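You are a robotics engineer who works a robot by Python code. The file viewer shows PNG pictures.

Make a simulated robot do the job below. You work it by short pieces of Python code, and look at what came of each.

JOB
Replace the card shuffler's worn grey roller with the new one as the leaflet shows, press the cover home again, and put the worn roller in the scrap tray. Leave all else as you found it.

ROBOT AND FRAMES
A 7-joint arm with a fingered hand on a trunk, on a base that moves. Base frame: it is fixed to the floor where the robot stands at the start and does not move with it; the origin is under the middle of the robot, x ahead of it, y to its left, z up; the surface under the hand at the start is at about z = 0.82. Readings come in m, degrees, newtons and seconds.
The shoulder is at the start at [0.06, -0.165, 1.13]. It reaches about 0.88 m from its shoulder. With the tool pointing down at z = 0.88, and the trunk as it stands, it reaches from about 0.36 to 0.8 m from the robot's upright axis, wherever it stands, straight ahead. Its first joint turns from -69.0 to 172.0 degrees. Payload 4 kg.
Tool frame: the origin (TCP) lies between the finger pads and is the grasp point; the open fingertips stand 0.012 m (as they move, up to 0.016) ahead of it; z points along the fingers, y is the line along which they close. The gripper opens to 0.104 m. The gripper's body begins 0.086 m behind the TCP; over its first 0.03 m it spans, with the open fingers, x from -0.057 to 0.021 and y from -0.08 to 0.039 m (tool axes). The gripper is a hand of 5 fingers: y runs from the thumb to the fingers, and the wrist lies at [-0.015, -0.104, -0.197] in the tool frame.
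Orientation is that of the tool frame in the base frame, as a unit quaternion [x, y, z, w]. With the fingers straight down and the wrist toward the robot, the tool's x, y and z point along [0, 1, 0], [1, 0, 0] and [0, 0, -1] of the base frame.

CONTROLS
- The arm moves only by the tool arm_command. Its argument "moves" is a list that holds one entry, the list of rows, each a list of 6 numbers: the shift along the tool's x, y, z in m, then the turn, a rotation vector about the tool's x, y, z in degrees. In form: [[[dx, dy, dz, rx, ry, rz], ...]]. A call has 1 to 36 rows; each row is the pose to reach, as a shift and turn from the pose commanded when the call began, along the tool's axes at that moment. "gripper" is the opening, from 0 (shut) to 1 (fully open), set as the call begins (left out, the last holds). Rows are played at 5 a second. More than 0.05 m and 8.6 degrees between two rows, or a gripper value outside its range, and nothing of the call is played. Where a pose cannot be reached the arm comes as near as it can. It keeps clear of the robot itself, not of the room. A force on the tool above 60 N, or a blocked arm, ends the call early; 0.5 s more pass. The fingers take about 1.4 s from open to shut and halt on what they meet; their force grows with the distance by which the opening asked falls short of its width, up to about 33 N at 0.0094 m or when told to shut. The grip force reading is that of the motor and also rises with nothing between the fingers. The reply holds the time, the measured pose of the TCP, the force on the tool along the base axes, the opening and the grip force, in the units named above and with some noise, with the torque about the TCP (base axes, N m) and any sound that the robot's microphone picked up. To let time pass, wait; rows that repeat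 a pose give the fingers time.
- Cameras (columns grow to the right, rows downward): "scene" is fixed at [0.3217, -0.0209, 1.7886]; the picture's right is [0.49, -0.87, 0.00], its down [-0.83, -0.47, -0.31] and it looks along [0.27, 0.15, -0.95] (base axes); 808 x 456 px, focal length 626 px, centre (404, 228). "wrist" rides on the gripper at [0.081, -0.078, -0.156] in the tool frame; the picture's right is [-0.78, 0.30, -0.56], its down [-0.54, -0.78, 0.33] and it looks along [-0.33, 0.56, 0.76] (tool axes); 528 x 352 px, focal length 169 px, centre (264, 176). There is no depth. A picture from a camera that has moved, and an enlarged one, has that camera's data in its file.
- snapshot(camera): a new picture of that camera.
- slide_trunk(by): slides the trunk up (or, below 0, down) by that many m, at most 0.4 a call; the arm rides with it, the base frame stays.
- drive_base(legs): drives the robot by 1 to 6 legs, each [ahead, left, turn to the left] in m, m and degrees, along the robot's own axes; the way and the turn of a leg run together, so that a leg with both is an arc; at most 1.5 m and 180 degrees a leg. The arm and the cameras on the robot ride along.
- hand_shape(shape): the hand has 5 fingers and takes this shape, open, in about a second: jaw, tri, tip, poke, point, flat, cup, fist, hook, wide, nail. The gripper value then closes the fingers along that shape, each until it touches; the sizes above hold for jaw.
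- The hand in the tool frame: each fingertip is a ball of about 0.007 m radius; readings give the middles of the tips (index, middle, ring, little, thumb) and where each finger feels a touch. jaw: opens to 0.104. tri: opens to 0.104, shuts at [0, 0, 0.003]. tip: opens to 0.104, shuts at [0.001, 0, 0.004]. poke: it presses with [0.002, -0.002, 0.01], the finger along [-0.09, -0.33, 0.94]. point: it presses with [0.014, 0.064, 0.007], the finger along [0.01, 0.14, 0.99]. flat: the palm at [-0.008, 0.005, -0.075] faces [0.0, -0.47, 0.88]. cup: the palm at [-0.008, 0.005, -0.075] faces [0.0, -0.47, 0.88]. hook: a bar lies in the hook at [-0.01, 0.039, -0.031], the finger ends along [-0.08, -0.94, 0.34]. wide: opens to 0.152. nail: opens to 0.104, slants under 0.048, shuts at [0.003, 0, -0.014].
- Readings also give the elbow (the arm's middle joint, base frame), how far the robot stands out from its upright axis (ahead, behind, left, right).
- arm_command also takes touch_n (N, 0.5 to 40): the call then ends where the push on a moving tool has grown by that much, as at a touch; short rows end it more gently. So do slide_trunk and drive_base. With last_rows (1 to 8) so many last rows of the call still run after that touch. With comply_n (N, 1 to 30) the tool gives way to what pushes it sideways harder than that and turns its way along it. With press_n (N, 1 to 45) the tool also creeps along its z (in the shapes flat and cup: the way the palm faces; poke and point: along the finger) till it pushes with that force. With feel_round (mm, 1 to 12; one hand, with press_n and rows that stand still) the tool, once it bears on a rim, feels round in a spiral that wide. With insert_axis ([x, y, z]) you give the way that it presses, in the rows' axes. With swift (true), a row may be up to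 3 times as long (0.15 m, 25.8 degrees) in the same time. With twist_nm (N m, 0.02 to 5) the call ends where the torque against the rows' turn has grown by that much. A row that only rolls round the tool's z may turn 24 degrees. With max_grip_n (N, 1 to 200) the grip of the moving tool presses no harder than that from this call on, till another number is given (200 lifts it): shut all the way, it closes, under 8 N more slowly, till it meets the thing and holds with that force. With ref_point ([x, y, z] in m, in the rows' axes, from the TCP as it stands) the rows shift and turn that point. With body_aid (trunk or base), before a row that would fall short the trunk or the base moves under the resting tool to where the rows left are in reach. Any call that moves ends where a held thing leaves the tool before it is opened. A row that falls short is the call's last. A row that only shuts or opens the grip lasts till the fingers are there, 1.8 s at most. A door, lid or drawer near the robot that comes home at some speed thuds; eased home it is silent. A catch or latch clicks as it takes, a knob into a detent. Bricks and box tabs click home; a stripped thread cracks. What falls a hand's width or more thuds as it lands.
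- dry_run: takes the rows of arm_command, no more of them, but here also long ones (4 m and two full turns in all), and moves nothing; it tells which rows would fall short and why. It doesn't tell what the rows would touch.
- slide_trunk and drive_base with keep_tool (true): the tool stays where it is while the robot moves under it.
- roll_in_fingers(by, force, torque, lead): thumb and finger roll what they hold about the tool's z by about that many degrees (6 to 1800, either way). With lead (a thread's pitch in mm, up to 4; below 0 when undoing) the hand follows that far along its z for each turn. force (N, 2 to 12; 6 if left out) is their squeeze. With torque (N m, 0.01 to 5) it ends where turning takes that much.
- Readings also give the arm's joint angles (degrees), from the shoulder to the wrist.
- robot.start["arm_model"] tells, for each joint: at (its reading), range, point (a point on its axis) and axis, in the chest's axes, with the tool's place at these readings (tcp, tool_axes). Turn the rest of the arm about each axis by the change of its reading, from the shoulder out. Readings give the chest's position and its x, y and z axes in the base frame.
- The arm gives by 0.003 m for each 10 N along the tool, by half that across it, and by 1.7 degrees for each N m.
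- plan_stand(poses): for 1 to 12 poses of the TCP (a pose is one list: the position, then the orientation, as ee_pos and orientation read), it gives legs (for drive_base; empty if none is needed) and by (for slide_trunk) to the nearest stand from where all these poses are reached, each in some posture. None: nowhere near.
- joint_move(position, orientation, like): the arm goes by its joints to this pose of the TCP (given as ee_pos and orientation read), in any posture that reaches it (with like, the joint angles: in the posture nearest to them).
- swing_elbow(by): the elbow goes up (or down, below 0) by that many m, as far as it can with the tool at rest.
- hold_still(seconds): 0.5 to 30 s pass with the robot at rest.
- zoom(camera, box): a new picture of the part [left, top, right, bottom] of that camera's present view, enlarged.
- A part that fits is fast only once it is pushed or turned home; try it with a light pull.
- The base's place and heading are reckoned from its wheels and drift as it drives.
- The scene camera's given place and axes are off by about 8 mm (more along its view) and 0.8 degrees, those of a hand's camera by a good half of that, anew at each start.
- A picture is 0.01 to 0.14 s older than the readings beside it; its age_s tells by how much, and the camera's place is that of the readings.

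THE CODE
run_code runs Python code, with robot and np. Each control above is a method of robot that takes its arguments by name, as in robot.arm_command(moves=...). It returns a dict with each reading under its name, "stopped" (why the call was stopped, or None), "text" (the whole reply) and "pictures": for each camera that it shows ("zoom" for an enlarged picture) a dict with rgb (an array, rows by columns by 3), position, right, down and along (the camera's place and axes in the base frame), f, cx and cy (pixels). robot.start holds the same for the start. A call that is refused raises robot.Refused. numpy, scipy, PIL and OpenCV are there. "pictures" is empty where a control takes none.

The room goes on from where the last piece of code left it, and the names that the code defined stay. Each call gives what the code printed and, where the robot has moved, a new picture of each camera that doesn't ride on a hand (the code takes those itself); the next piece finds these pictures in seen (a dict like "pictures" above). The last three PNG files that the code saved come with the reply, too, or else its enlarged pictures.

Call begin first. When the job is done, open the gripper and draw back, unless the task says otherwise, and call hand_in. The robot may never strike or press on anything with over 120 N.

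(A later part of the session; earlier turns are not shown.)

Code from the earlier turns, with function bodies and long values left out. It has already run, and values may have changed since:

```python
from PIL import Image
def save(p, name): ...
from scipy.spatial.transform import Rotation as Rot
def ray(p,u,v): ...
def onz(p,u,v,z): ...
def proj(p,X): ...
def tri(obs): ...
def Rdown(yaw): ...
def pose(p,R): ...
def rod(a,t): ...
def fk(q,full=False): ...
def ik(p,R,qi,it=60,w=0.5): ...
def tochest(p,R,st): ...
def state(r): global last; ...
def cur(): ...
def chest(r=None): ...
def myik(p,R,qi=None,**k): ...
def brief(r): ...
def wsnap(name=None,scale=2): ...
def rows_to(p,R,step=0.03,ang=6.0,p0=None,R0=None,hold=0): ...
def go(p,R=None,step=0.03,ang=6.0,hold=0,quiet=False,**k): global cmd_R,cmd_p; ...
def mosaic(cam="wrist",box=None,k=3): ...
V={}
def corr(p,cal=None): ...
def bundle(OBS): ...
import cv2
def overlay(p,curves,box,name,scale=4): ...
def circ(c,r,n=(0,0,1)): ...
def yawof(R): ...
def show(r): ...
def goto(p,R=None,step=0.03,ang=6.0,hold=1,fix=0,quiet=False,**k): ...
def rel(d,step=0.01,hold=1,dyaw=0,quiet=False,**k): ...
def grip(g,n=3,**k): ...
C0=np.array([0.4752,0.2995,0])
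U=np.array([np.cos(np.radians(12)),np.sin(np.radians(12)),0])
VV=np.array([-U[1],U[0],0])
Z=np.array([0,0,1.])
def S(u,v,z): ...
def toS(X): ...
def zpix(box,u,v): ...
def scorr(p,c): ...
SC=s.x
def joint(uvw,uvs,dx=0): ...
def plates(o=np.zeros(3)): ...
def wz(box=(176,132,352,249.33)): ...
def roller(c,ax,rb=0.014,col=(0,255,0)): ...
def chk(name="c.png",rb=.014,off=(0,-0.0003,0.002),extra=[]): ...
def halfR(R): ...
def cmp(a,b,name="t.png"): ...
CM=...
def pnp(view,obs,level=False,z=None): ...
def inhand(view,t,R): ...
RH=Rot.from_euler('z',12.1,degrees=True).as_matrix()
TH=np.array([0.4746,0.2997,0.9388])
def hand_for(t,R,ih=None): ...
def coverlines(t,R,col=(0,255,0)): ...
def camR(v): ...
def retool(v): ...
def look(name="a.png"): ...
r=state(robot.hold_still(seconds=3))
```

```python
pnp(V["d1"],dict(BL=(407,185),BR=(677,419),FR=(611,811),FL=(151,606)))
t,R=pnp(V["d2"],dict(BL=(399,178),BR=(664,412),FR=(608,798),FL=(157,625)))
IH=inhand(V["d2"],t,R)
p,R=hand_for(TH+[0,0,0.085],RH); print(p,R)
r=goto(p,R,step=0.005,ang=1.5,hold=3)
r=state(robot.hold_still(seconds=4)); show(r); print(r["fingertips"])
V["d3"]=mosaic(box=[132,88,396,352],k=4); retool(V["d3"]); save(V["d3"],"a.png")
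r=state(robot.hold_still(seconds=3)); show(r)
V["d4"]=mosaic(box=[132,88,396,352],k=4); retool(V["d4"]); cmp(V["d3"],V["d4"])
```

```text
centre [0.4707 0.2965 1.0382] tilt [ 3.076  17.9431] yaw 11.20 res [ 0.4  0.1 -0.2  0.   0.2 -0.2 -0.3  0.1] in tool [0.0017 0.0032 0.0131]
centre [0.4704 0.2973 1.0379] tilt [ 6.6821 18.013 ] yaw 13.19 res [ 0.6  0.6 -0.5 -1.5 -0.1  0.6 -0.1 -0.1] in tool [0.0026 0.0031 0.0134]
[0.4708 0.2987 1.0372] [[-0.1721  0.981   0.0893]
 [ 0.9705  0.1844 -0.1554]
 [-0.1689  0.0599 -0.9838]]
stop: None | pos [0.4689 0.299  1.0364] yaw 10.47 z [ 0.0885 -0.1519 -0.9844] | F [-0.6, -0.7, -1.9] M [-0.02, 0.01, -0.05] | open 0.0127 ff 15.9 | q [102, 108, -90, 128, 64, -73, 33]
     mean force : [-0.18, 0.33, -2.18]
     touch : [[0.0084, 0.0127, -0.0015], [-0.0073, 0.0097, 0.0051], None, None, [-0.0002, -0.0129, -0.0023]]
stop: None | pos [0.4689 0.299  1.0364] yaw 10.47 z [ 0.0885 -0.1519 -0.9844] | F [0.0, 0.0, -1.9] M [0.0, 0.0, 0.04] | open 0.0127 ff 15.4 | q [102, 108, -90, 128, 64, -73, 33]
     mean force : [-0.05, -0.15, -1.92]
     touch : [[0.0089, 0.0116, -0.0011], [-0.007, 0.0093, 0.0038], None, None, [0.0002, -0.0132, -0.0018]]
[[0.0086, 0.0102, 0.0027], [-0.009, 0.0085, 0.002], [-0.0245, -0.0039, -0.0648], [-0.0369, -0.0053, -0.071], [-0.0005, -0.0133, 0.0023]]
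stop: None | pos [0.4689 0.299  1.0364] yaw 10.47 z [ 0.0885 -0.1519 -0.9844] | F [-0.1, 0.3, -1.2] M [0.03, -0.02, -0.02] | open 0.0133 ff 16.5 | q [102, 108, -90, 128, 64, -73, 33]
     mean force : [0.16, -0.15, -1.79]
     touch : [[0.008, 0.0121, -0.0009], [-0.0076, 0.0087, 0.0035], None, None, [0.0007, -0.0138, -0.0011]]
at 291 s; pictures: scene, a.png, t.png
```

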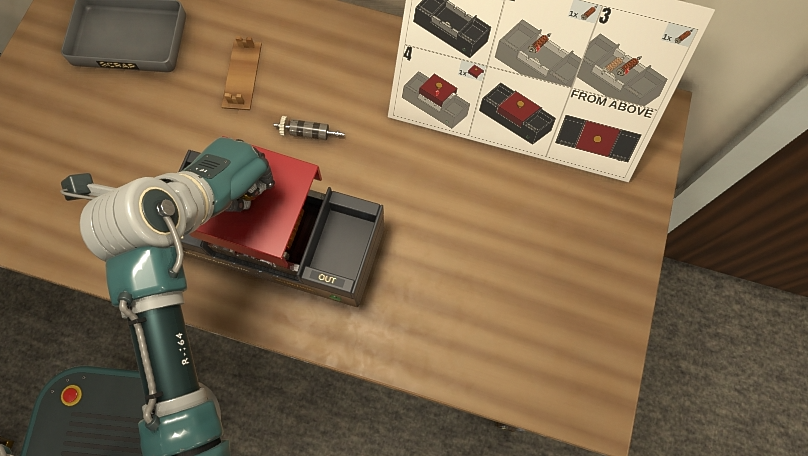

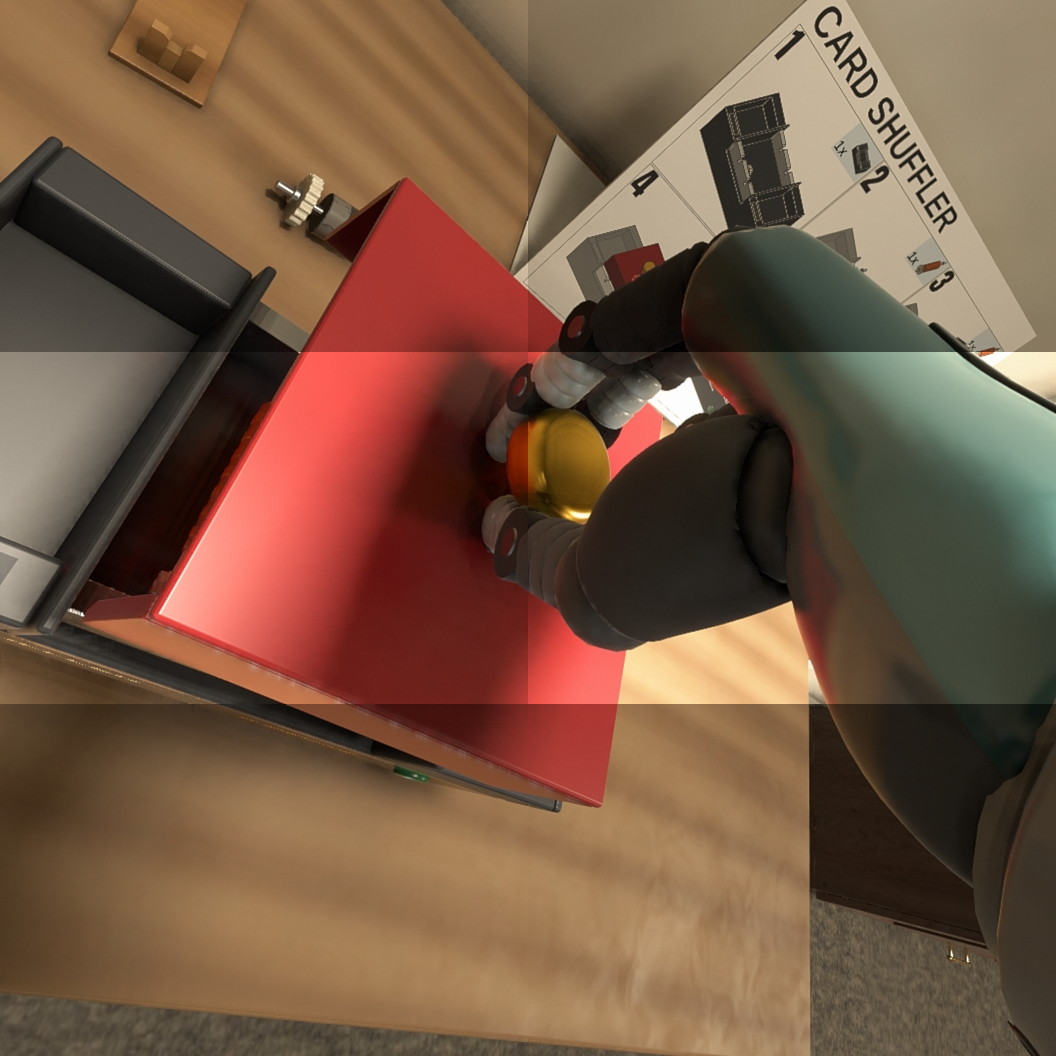

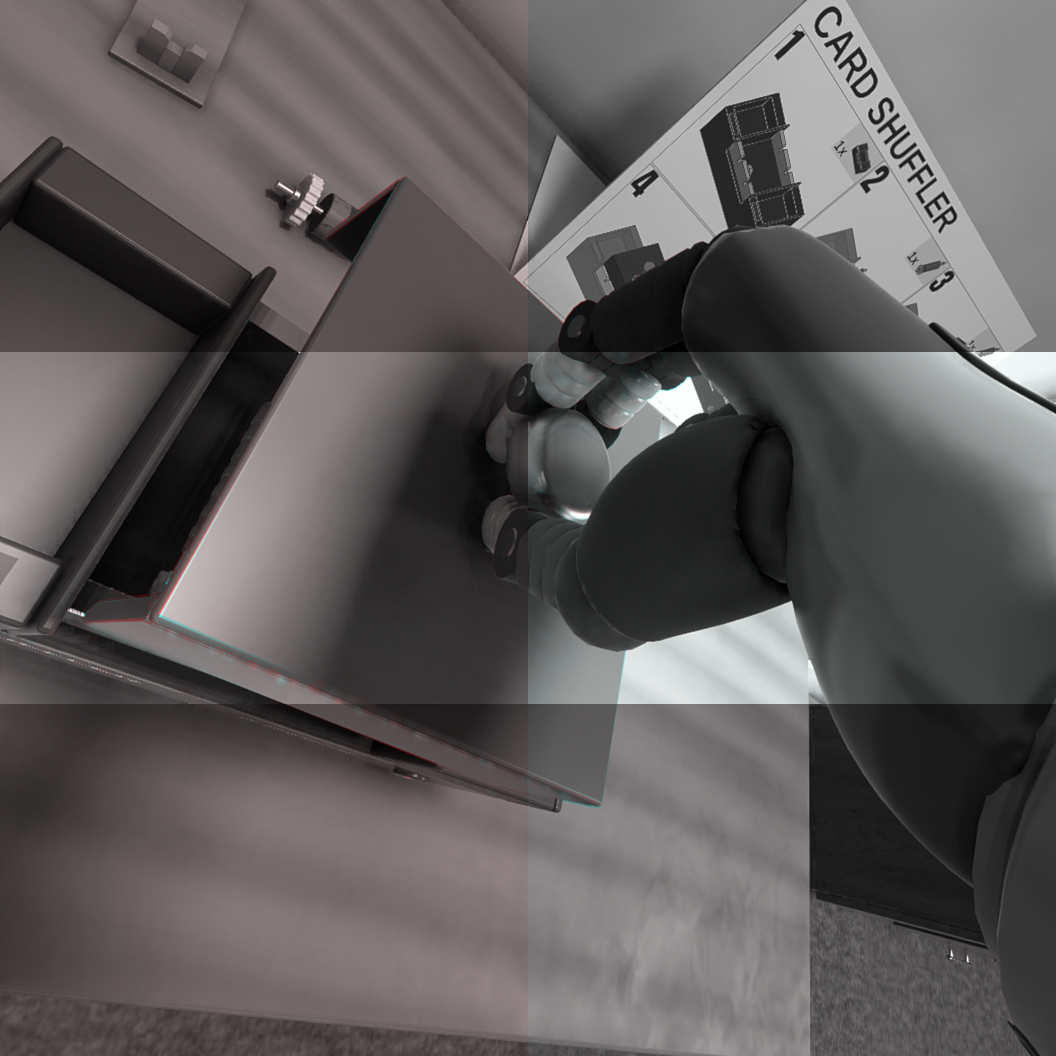

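```python
def rect(view,z,ur,vr,res=0.0001,isscene=False):
    c=view if isscene else corr(view)
    us=np.arange(ur[1],ur[0],-res); vs=np.arange(vr[1],vr[0],-res)
    Vg,Ug=np.meshgrid(vs,us); X=C0+Ug[...,None]*U+Vg[...,None]*VV+z*Z; D=X-c["position"]
    mu=(c["cx"]+c["f"]*(D@c["right"])/(D@c["along"])).astype(np.float32); mv=(c["cy"]+c["f"]*(D@c["down"])/(D@c["along"])).astype(np.float32)
    im=cv2.remap(np.ascontiguousarray(c["rgb"]),mu,mv,cv2.INTER_CUBIC)
    im=(255*(im/255.)**0.7).astype(np.uint8)
    for k in range(0,im.shape[1],50): im[:8,k]=(0,255,0); im[-8:,k]=(0,255,0)
    for k in range(0,im.shape[0],50): im[k,:8]=(0,255,0); im[k,-8:]=(0,255,0)
    return im
A=np.hstack([rect(V["c"],0.937,(0.04,0.08),(0.05,0.09)),rect(V["c"],0.937,(-0.08,-0.04),(0.05,0.09)),rect(V["b"],0.937,(-0.08,-0.04),(-0.09,-0.05))])
B=np.hstack([rect(V["k0"],0.937,(0.04,0.08),(0.05,0.09)),rect(V["k0"],0.937,(-0.08,-0.04),(0.05,0.09)),rect(V["k1"],0.937,(-0.08,-0.04),(0.05,0.09))])
Image.fromarray(np.vstack([A,B])).save("a.png")
overlay(V["d4"],[],(0,520,300,720),"b.png",scale=4)
overlay(V["d4"],[],(200,150,500,380),"c.png",scale=4)
```

```text
at 291 s; pictures: a.png, b.png, c.png
```

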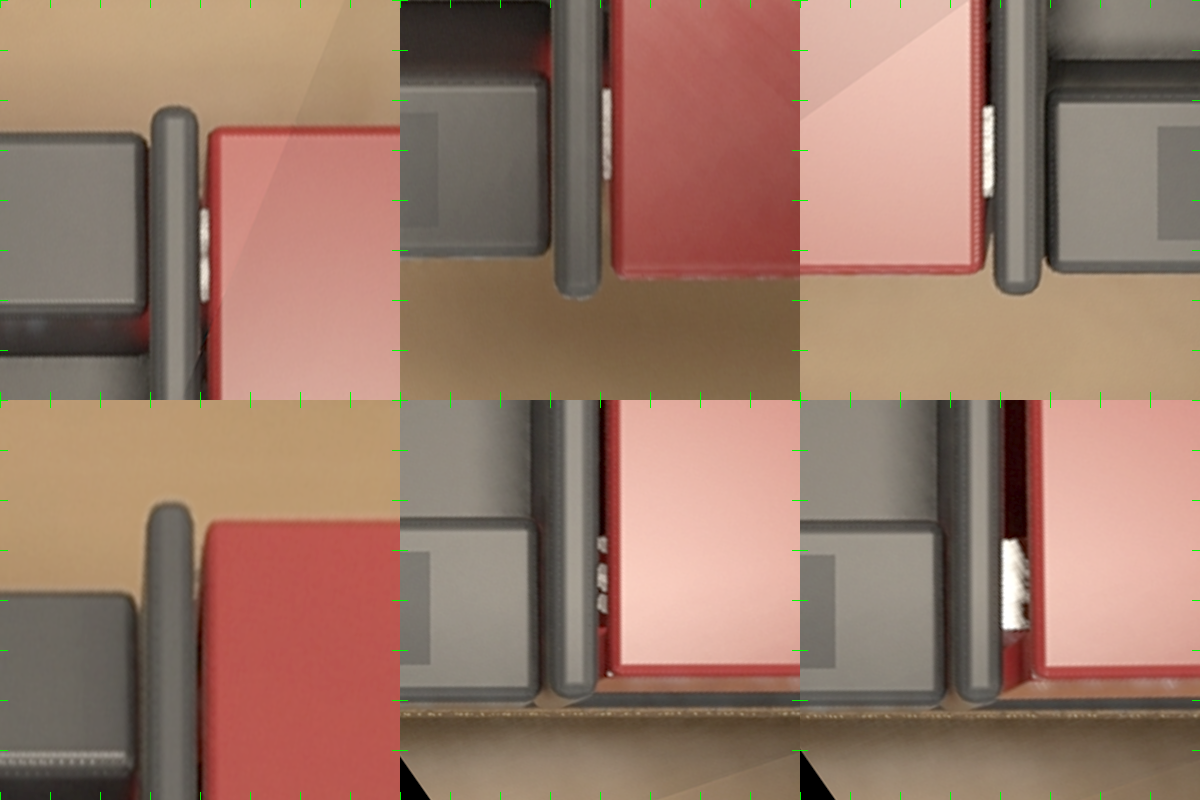

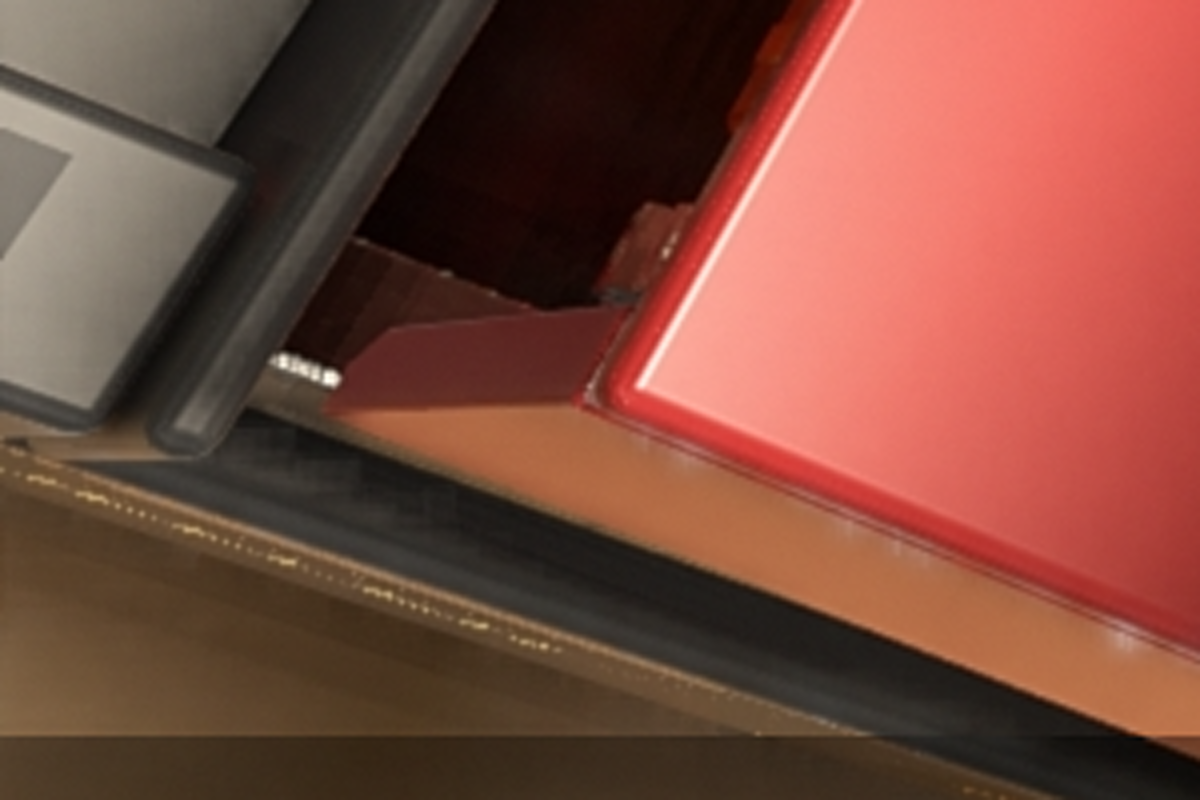

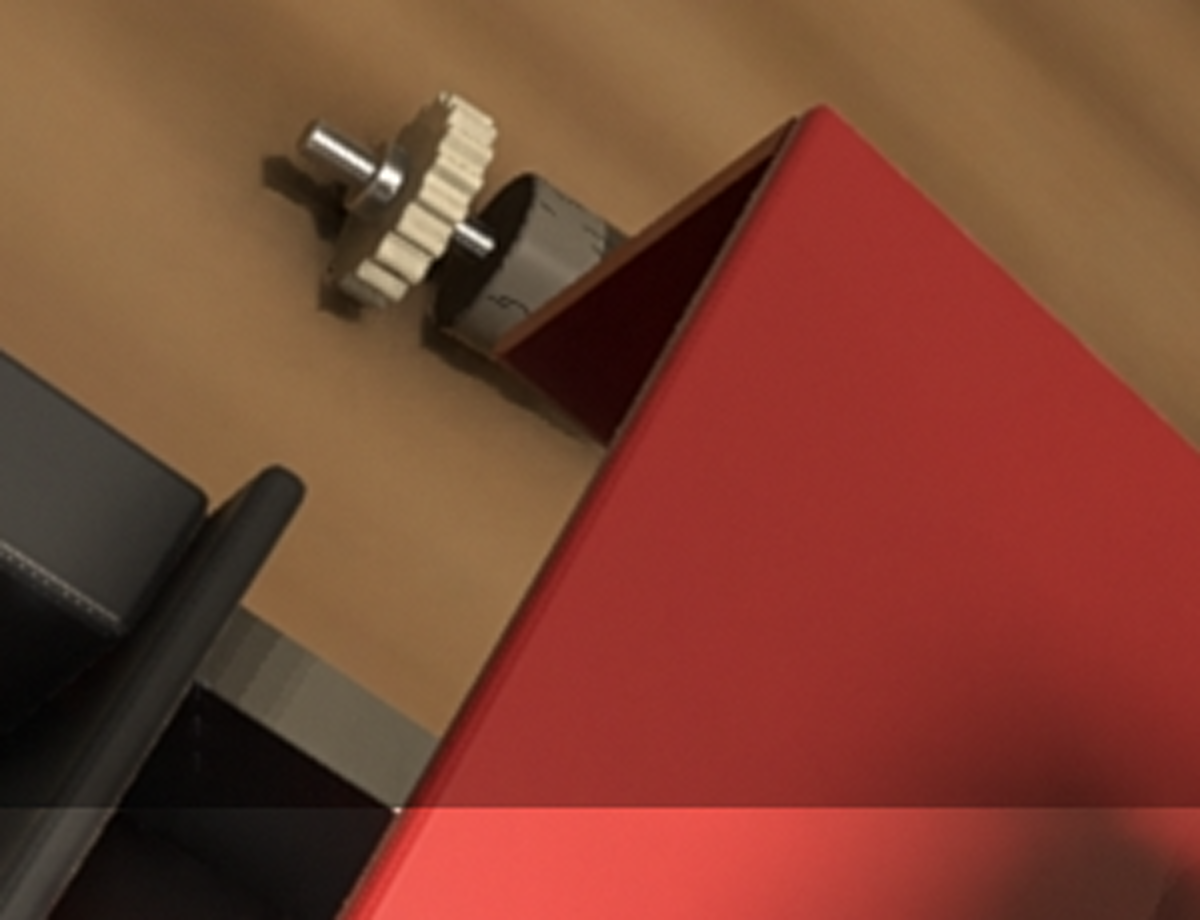

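```python
HB,WB,DB=0.0673,0.069,0.046
CM.update(FLb=np.array([-HB,WB,-DB]),BLb=np.array([HB,WB,-DB]),FRb=np.array([-HB,-WB,-DB]),BRb=np.array([HB,-WB,-DB]))
t,R=pnp(V["d4"],dict(BL=(405,177),BR=(663,417),FR=(601,804),FL=(152,620),FLb=(82,623),BLb=(323,238),FRb=(440,768)))
IH=inhand(V["d4"],t,R)
def Rcov(roll=0,pitch=0,yaw=0): return Rot.from_euler('z',12.1+yaw,degrees=True).as_matrix()@Rot.from_rotvec([roll,pitch,0],degrees=True).as_matrix()
def cover_by_left_edge(u,v,z,R):   # place the middle of the left skirt corners
    return S(u,v,z)-R@np.array([0,WB,-DB])
def look():
    r=state(robot.hold_still(seconds=0.5))
    V["x"]=mosaic(box=[88,88,352,352],k=4) if False else mosaic(box=[110,88,374,352],k=4); v=V["x"]; retool(v)
    t=v["tcp"]+v["R"]@IH[0]; R=v["R"]@IH[1]
    for k in ("FLb","BLb","FRb","BRb"): print(k,toS(t+R@CM[k]))
    print("rot err",Rot.from_matrix(RH.T@R).as_rotvec(degrees=True),"F",r["mean force"],"M",r["moment"])
    c=corr(v); im=np.ascontiguousarray(v["rgb"]).copy()
    for k in CM:
        uv=proj(c,t+R@CM[k]); cv2.drawMarker(im,tuple(int(round(a)) for a in uv),(0,255,0),cv2.MARKER_CROSS,9,1)
    Image.fromarray(im[:880,:880]).save("a.png")
    Image.fromarray(np.hstack([rect(v,0.937,(0.04,0.08),(0.05,0.09)),rect(v,0.937,(-0.08,-0.04),(0.05,0.09))])).save("b.png")
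    bz=robot.zoom(camera="scene",box=[230,160,370,290])["pictures"]["zoom"]; save(bz,"z.png"); V["z"]=bz
Rr=Rcov(roll=-3.5)
tc=cover_by_left_edge(-0.0005,0.0655,0.946,Rr)
print([toS(tc+Rr@CM[k]) for k in ("FLb","FRb")])
p,R=hand_for(tc,Rr)
r=goto(p,R,step=0.004,ang=1,hold=3,touch_n=2.5)
look()
```

```text
centre [0.4728 0.3018 1.0192] tilt [ 3.6533 -1.4322] yaw 10.96 res [  2.9   2.9 -11.2   3.3 -21.3  -3.6   1.5   3.   -6.3  -4.3   2.8  -9.2  34.4   8. ] in tool [0.0026 0.002  0.0174]
[array([-0.0678,  0.0654,  0.946 ]), array([-0.0676, -0.0724,  0.9544])]
stop: None | pos [0.471  0.3014 1.0149] yaw 12.21 z [ 0.0951 -0.2783 -0.9558] | F [0.4, -0.2, -2.0] M [0.02, 0.01, -0.03] | open 0.0134 ff 16.3 | q [99, 105, -92, 130, 56, -74, 35]
     mean force : [0.11, 0.14, -1.86]
     touch : [[0.0082, 0.0123, -0.0014], [-0.007, 0.0096, 0.0037], None, None, [0.0004, -0.0138, -0.0009]]
FLb [-0.0682  0.064   0.9464]
BLb [0.0664 0.0646 0.946 ]
FRb [-0.0676 -0.0737  0.9555]
BRb [ 0.067  -0.0731  0.9551]
rot err [-3.78    0.1424  0.1419] F [-0.17, -0.02, -1.47] M [-0.01, 0.04, -0.01]
at 294 s; pictures: scene, a.png, b.png, z.png
```

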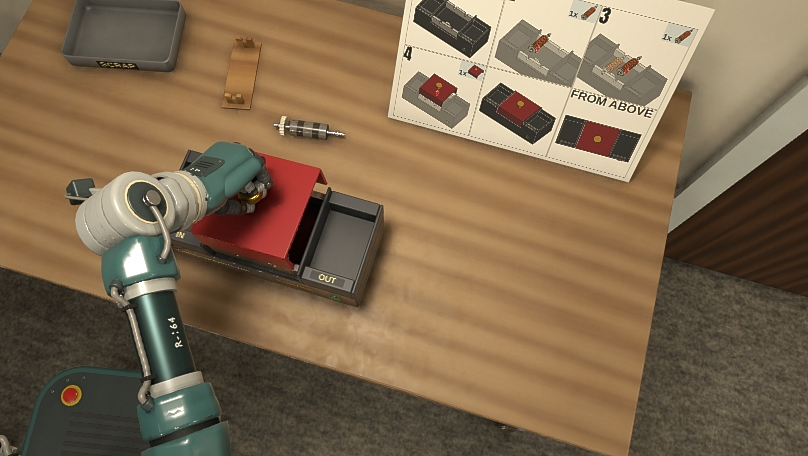

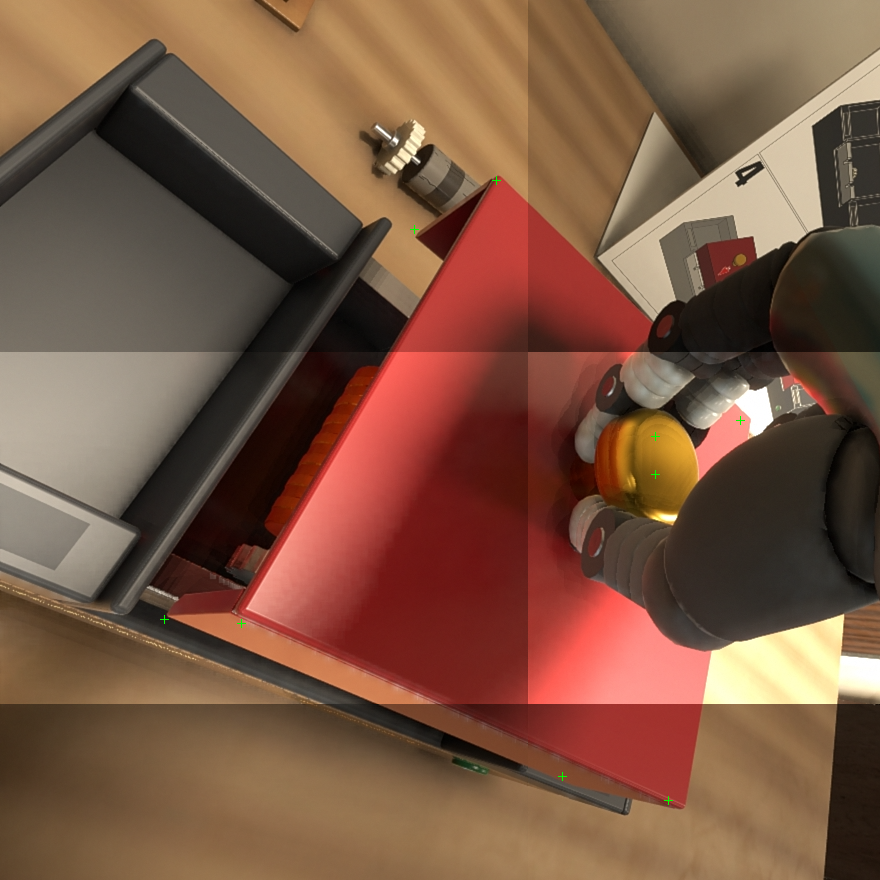

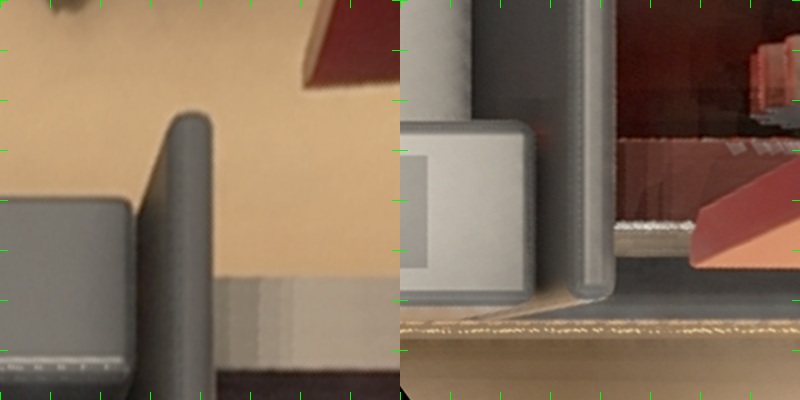

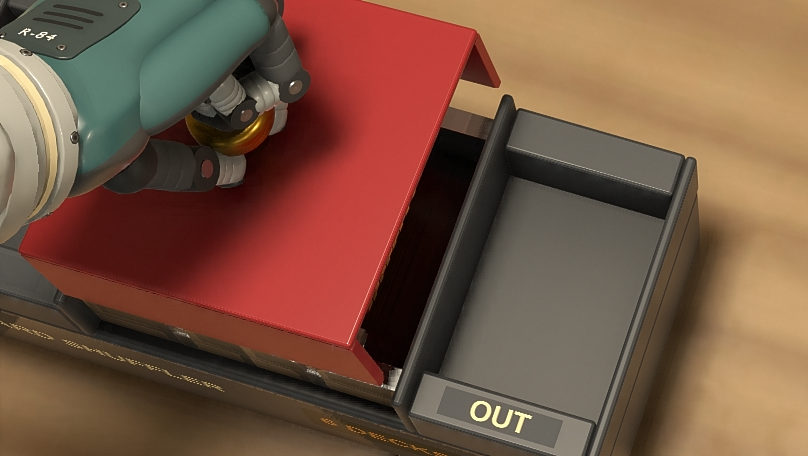

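```python
obs=dict(BL=(497,176),BR=(750,417),FR=(685,807),FL=(240,617),FLb=(167,615),BLb=(417,237))
t,R=pnp(V["x"],obs)
for k in ("FLb","BLb","FRb","BRb"): print(k,toS(t+R@CM[k]),proj(corr(V["x"]),t+R@CM[k]))
zz=scorr(V["z"],SC)
overlay(zz,plates()+[([t+R@CM[k]],(0,255,0)) for k in CM],(0,0,620,456),"z.png",scale=2)
Image.fromarray(np.hstack([rect(zz,0.937,(0.04,0.08),(-0.09,-0.05),isscene=True),rect(zz,0.937,(-0.08,-0.04),(-0.09,-0.05),isscene=True)])).save("b.png")
```

```text
centre [0.475  0.2991 1.0002] tilt [-6.2888  1.0454] yaw 11.57 res [-1.2  2.2  0.9  1.8 -0.5 -0.6 -0.3 -2.3  0.8  3.5  0.6 -4.4] in tool [0.0027 0.0024 0.0137]
FLb [-0.0679  0.0638  0.9482] [167.7588 618.5395]
BLb [0.0666 0.0627 0.9457] [417.5911 232.5576]
FRb [-0.0688 -0.0734  0.9633] [577.6229 784.8905]
BRb [ 0.0657 -0.0745  0.9608] [665.8368 438.9901]
at 294 s; pictures: z.png, b.png
```

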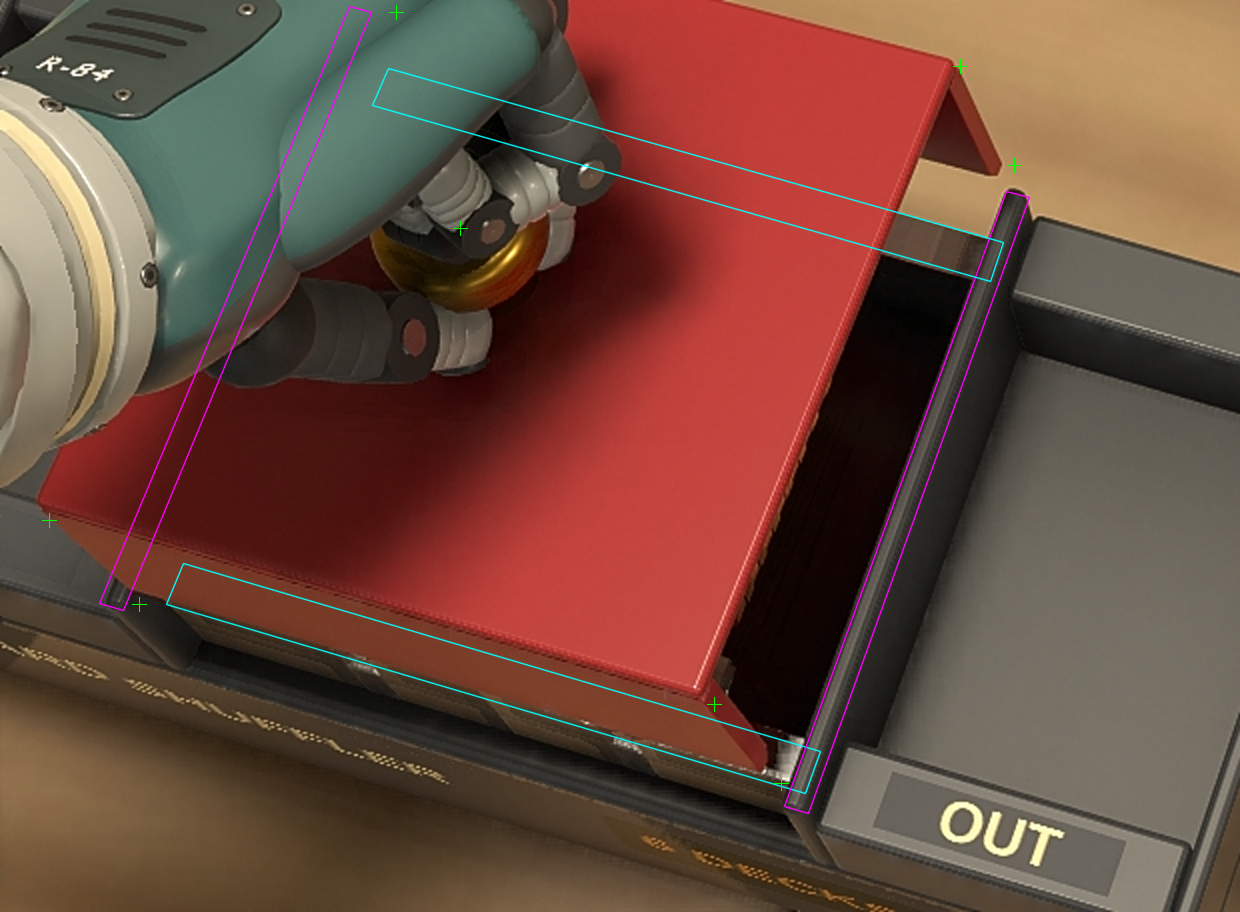

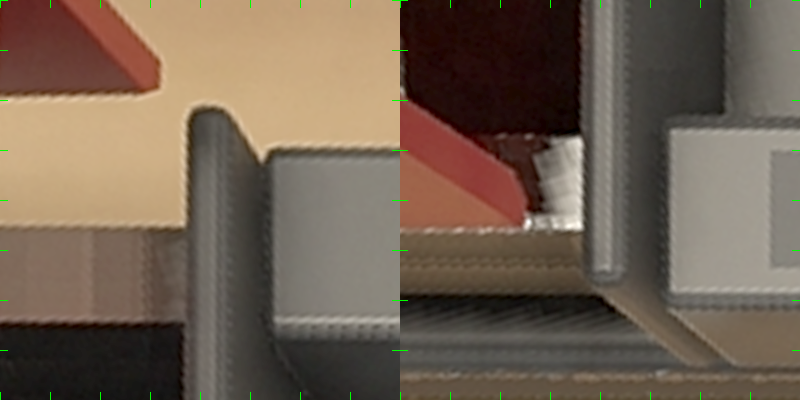

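```python
HB=0.0662
CM.update(FLb=np.array([-HB,WB,-DB]),BLb=np.array([HB,WB,-DB]),FRb=np.array([-HB,-WB,-DB]),BRb=np.array([HB,-WB,-DB]))
t,R=pnp(V["x"],obs); IH=inhand(V["x"],t,R)
now=(t+0.0005*U+0.0016*VV,R)
def covmove(now,tgt,step=0.002,ang=0.7,hold=2,**k):
    p0,R0=hand_for(*now); p1,R1=hand_for(*tgt)
    rows=rows_to(p1,R1,step,ang,p0=p0,R0=R0,hold=hold)
    r=state(robot.arm_command(moves=[rows],**k)); show(r); return r
Rr=Rcov(roll=-4.5)
tg=(cover_by_left_edge(-0.0003,0.0660,0.932,Rr),Rr)
print([toS(tg[0]+Rr@CM[k]) for k in ("FLb","FRb")])
r=covmove(now,tg,touch_n=2)
look()
```

```text
centre [0.4747 0.2994 1.0008] tilt [-5.9553  1.2511] yaw 11.61 res [-0.9  1.1  0.3  2.   0.2  0.6 -0.3 -0.6  1.8  0.4 -1.7 -3.3] in tool [0.0029 0.0021 0.013 ]
[array([-0.0665,  0.0659,  0.932 ]), array([-0.0663, -0.0717,  0.9428])]
stop: None | pos [0.4719 0.2995 0.9969] yaw 12.35 z [ 0.1133 -0.2501 -0.9616] | F [-0.5, 0.5, -1.9] M [-0.02, 0.03, 0.02] | open 0.0134 ff 16.2 | q [97, 106, -94, 130, 54, -69, 37]
     mean force : [-0.18, -0.29, -1.41]
     touch : [[0.0083, 0.0124, -0.001], [-0.0068, 0.0089, 0.0038], None, None, [0.001, -0.0144, -0.0011]]
FLb [-0.0652  0.0662  0.9325]
BLb [0.0672 0.0662 0.9328]
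FRb [-0.0653 -0.0714  0.9435]
BRb [ 0.0671 -0.0714  0.9438]
rot err [-4.5811 -0.1079 -0.1278] F [-0.16, -0.16, -2.25] M [-0.02, -0.02, -0.01]
at 297 s; pictures: scene, a.png, b.png, z.png
```

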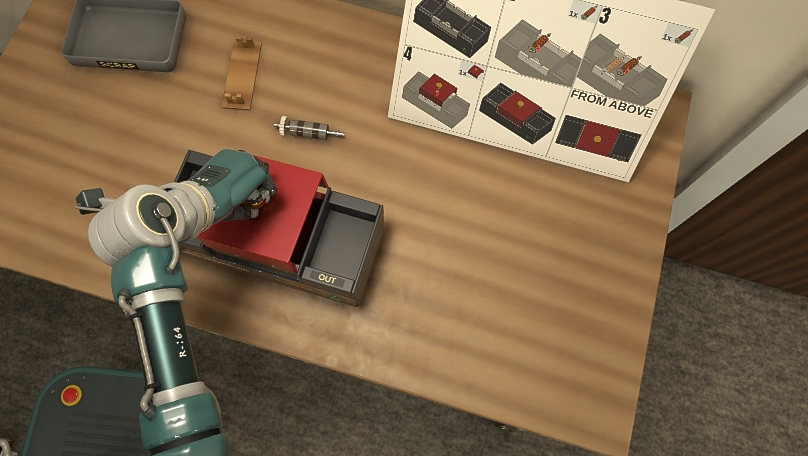

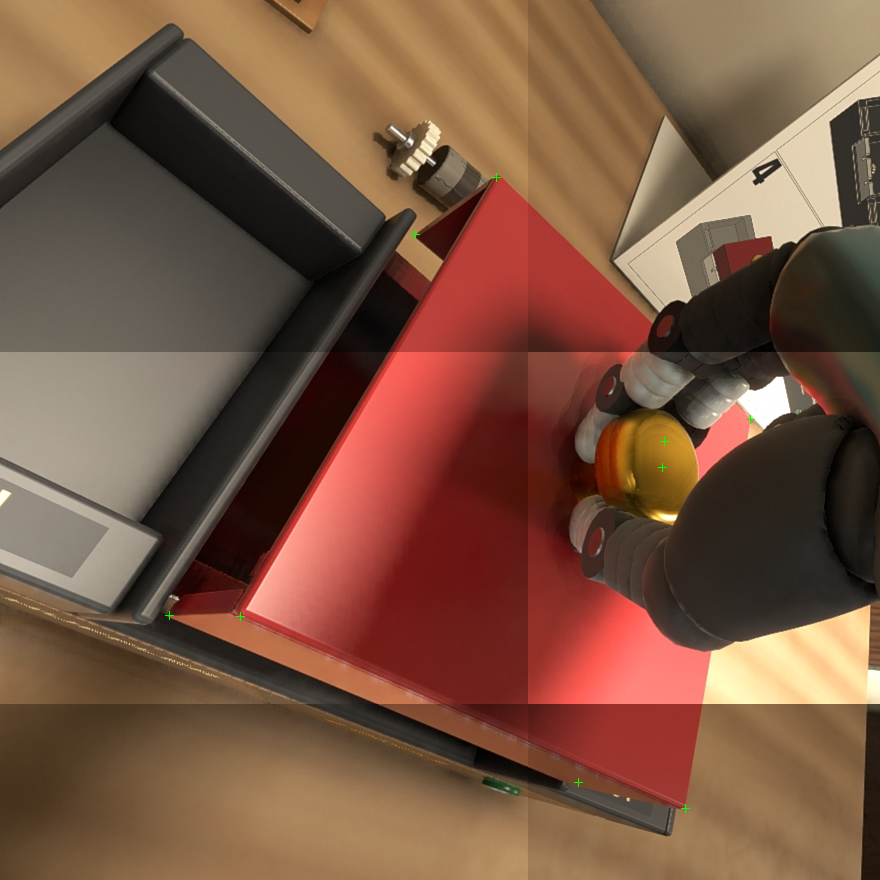

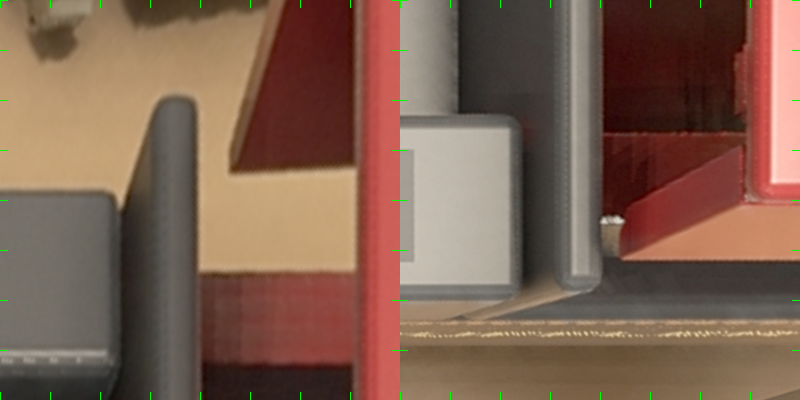

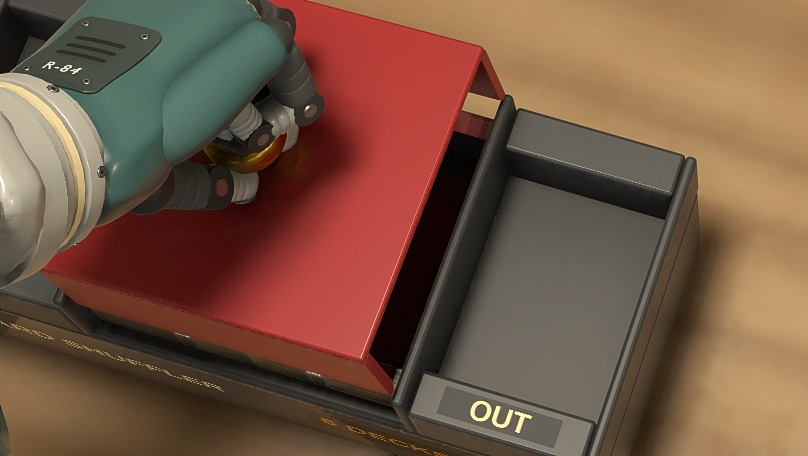

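```python
def curcov():
    v=V["x"]; return v["tcp"]+v["R"]@IH[0], v["R"]@IH[1]
now=curcov()
tg=(now[0]+0.0031*VV-0.0003*U,Rot.from_euler('z',0.5,degrees=True).as_matrix()@now[1])
r=covmove(now,tg,step=0.001,hold=3)
look()
```

```text
stop: None | pos [0.4715 0.3026 0.9962] yaw 12.92 z [ 0.1146 -0.2496 -0.9615] | F [0.6, 0.0, -1.2] M [-0.03, 0.0, -0.04] | open 0.0145 ff 15.9 | q [97, 106, -94, 130, 54, -69, 37]
     mean force : [-0.27, -0.31, -1.52]
     touch : [[0.0075, 0.0114, -0.0004], [-0.0067, 0.0083, 0.0048], None, None, [-0.0007, -0.0146, -0.0027]]
FLb [-0.0667  0.0682  0.9315]
BLb [0.0657 0.069  0.9316]
FRb [-0.0659 -0.0694  0.9423]
BRb [ 0.0665 -0.0686  0.9424]
rot err [-4.4884 -0.0548  0.2445] F [-0.28, -0.18, -2.02] M [-0.01, -0.02, -0.03]
at 299 s; pictures: scene, a.png, b.png, z.png
```

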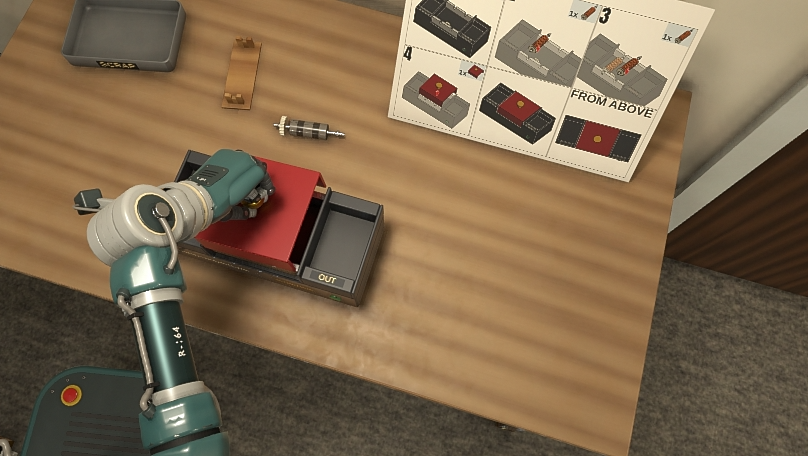

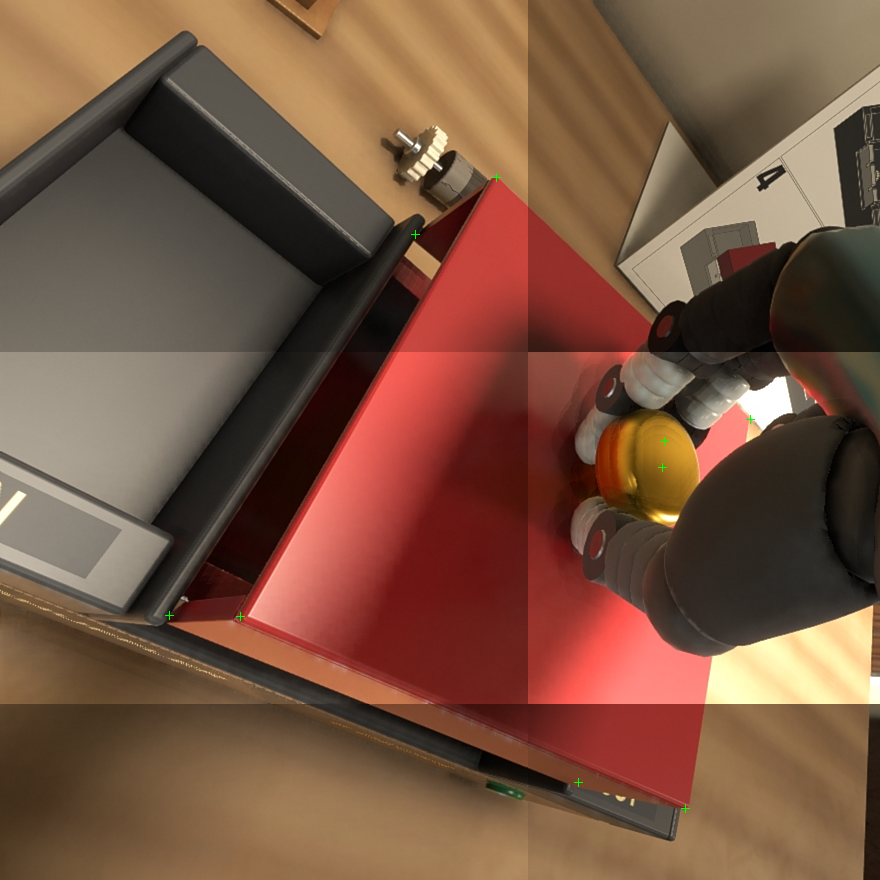

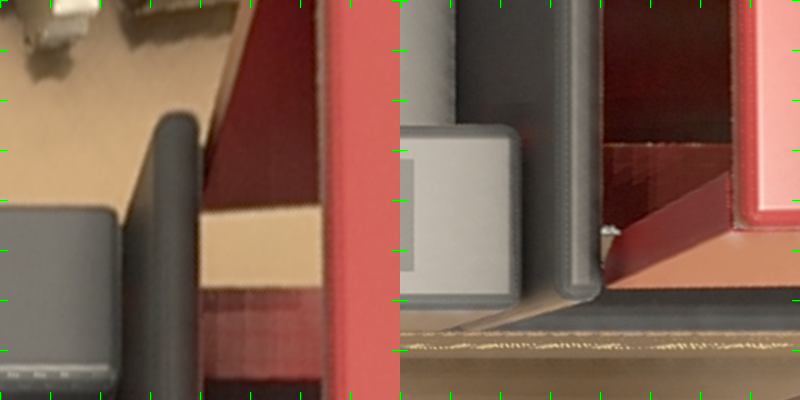

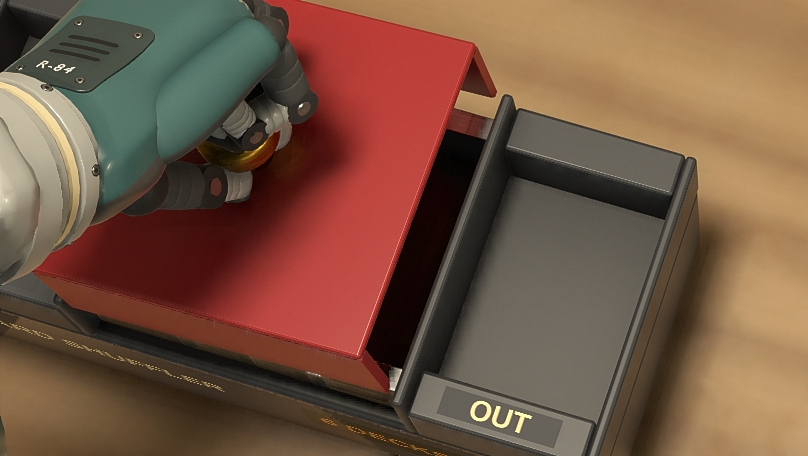

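```python
now=curcov()
edge=now[0]+now[1]@np.array([0,WB,-DB])
Rn_=now[1]@Rot.from_rotvec([4.2,0,0],degrees=True).as_matrix()
tg=(edge+0.0007*VV+0.0012*U-0.003*Z-Rn_@np.array([0,WB,-DB]),Rn_)
r=covmove(now,tg,step=0.001,ang=0.4,hold=3,touch_n=2)
look()
```

```text
stop: None | pos [0.4747 0.2992 0.9883] yaw 12.57 z [ 0.097  -0.1779 -0.9793] | F [0.1, 0.4, -2.9] M [-0.06, 0.02, -0.03] | open 0.0146 ff 16.0 | q [97, 108, -95, 128, 57, -65, 35]
     mean force : [0.19, -0.4, -1.84]
     touch : [[0.0079, 0.0112, -0.0012], [-0.006, 0.0078, 0.005], None, None, [0.0001, -0.0142, -0.0025]]
FLb [-0.0661  0.0693  0.9288]
BLb [0.0663 0.0703 0.9287]
FRb [-0.0651 -0.0687  0.9293]
BRb [ 0.0673 -0.0677  0.9291]
rot err [-0.2056  0.0768  0.3044] F [0.13, -0.54, -2.01] M [-0.01, 0.0, -0.05]
at 302 s; pictures: scene, a.png, b.png, z.png
```

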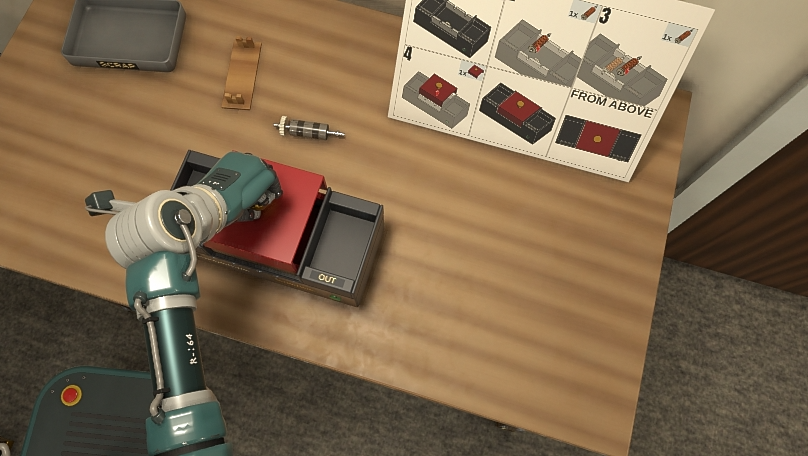

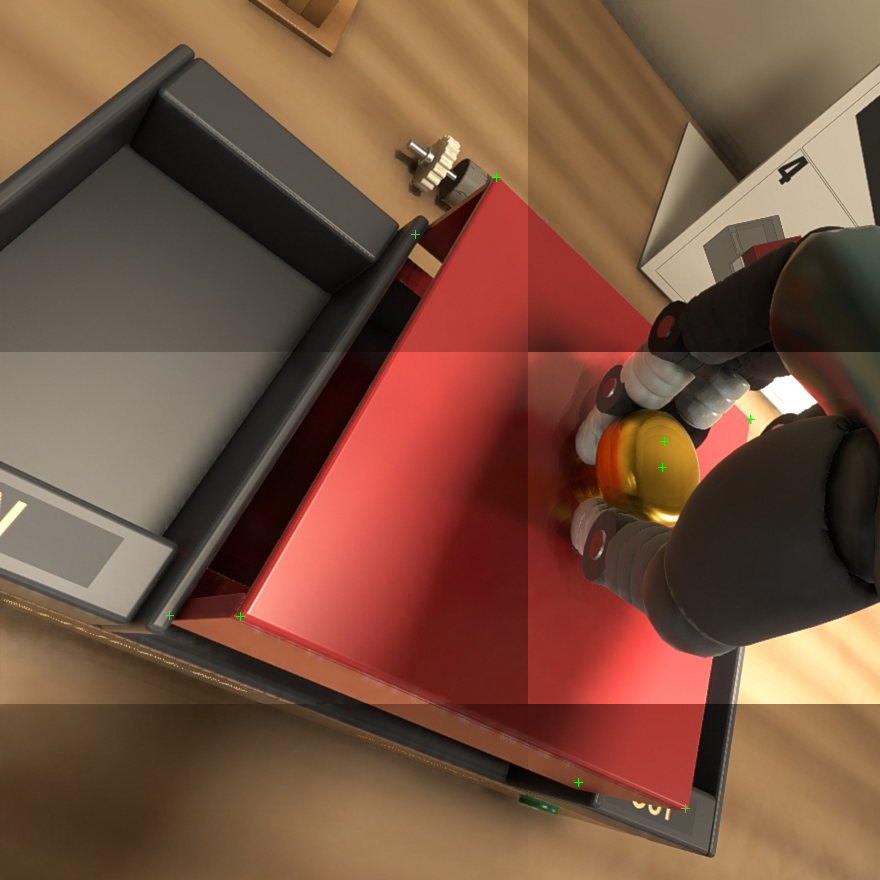

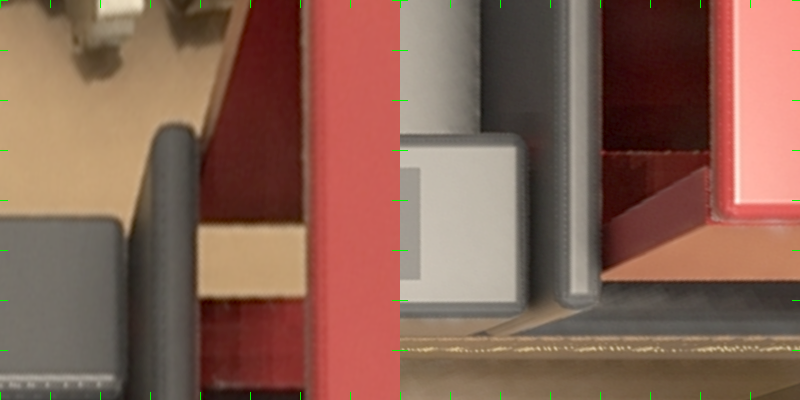

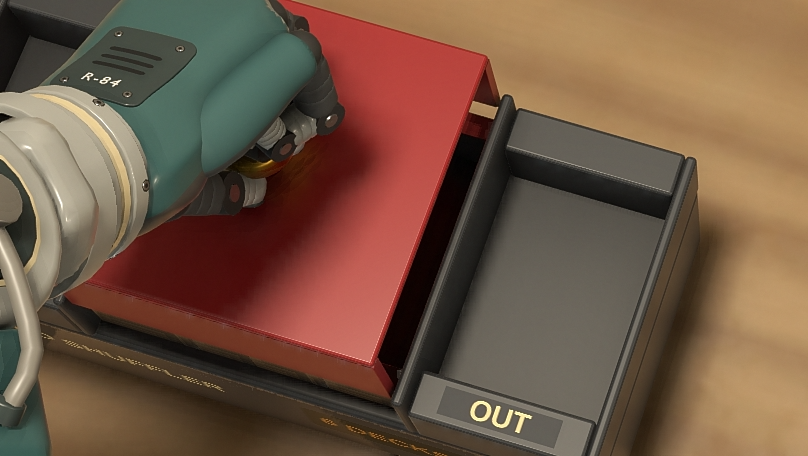

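```python
now=curcov()
tg=(now[0]-0.0004*VV-0.038*Z,now[1])
r=covmove(now,tg,step=0.0015,hold=2,touch_n=3.5)
look()
```

```text
stop: None | pos [0.472  0.2983 0.9521] yaw 12.57 z [ 0.097  -0.1779 -0.9793] | F [-1.7, -1.0, 0.1] M [-0.05, 0.0, -0.08] | open 0.013 ff 15.8 | q [99, 108, -105, 127, 50, -59, 39]
     mean force : [-2.38, -0.28, -0.29]
     touch : [[0.0093, 0.0109, -0.0011], [-0.0069, 0.0097, 0.004], None, None, [0.0007, -0.0139, 0.0003]]
FLb [-0.0668  0.0685  0.8911]
BLb [0.0656 0.0692 0.8914]
FRb [-0.066  -0.0695  0.8914]
BRb [ 0.0664 -0.0688  0.8917]
rot err [-0.1198 -0.1176  0.2294] F [-2.17, -0.78, -0.48] M [-0.01, -0.14, -0.04]
at 309 s; pictures: scene, a.png, b.png, z.png
```

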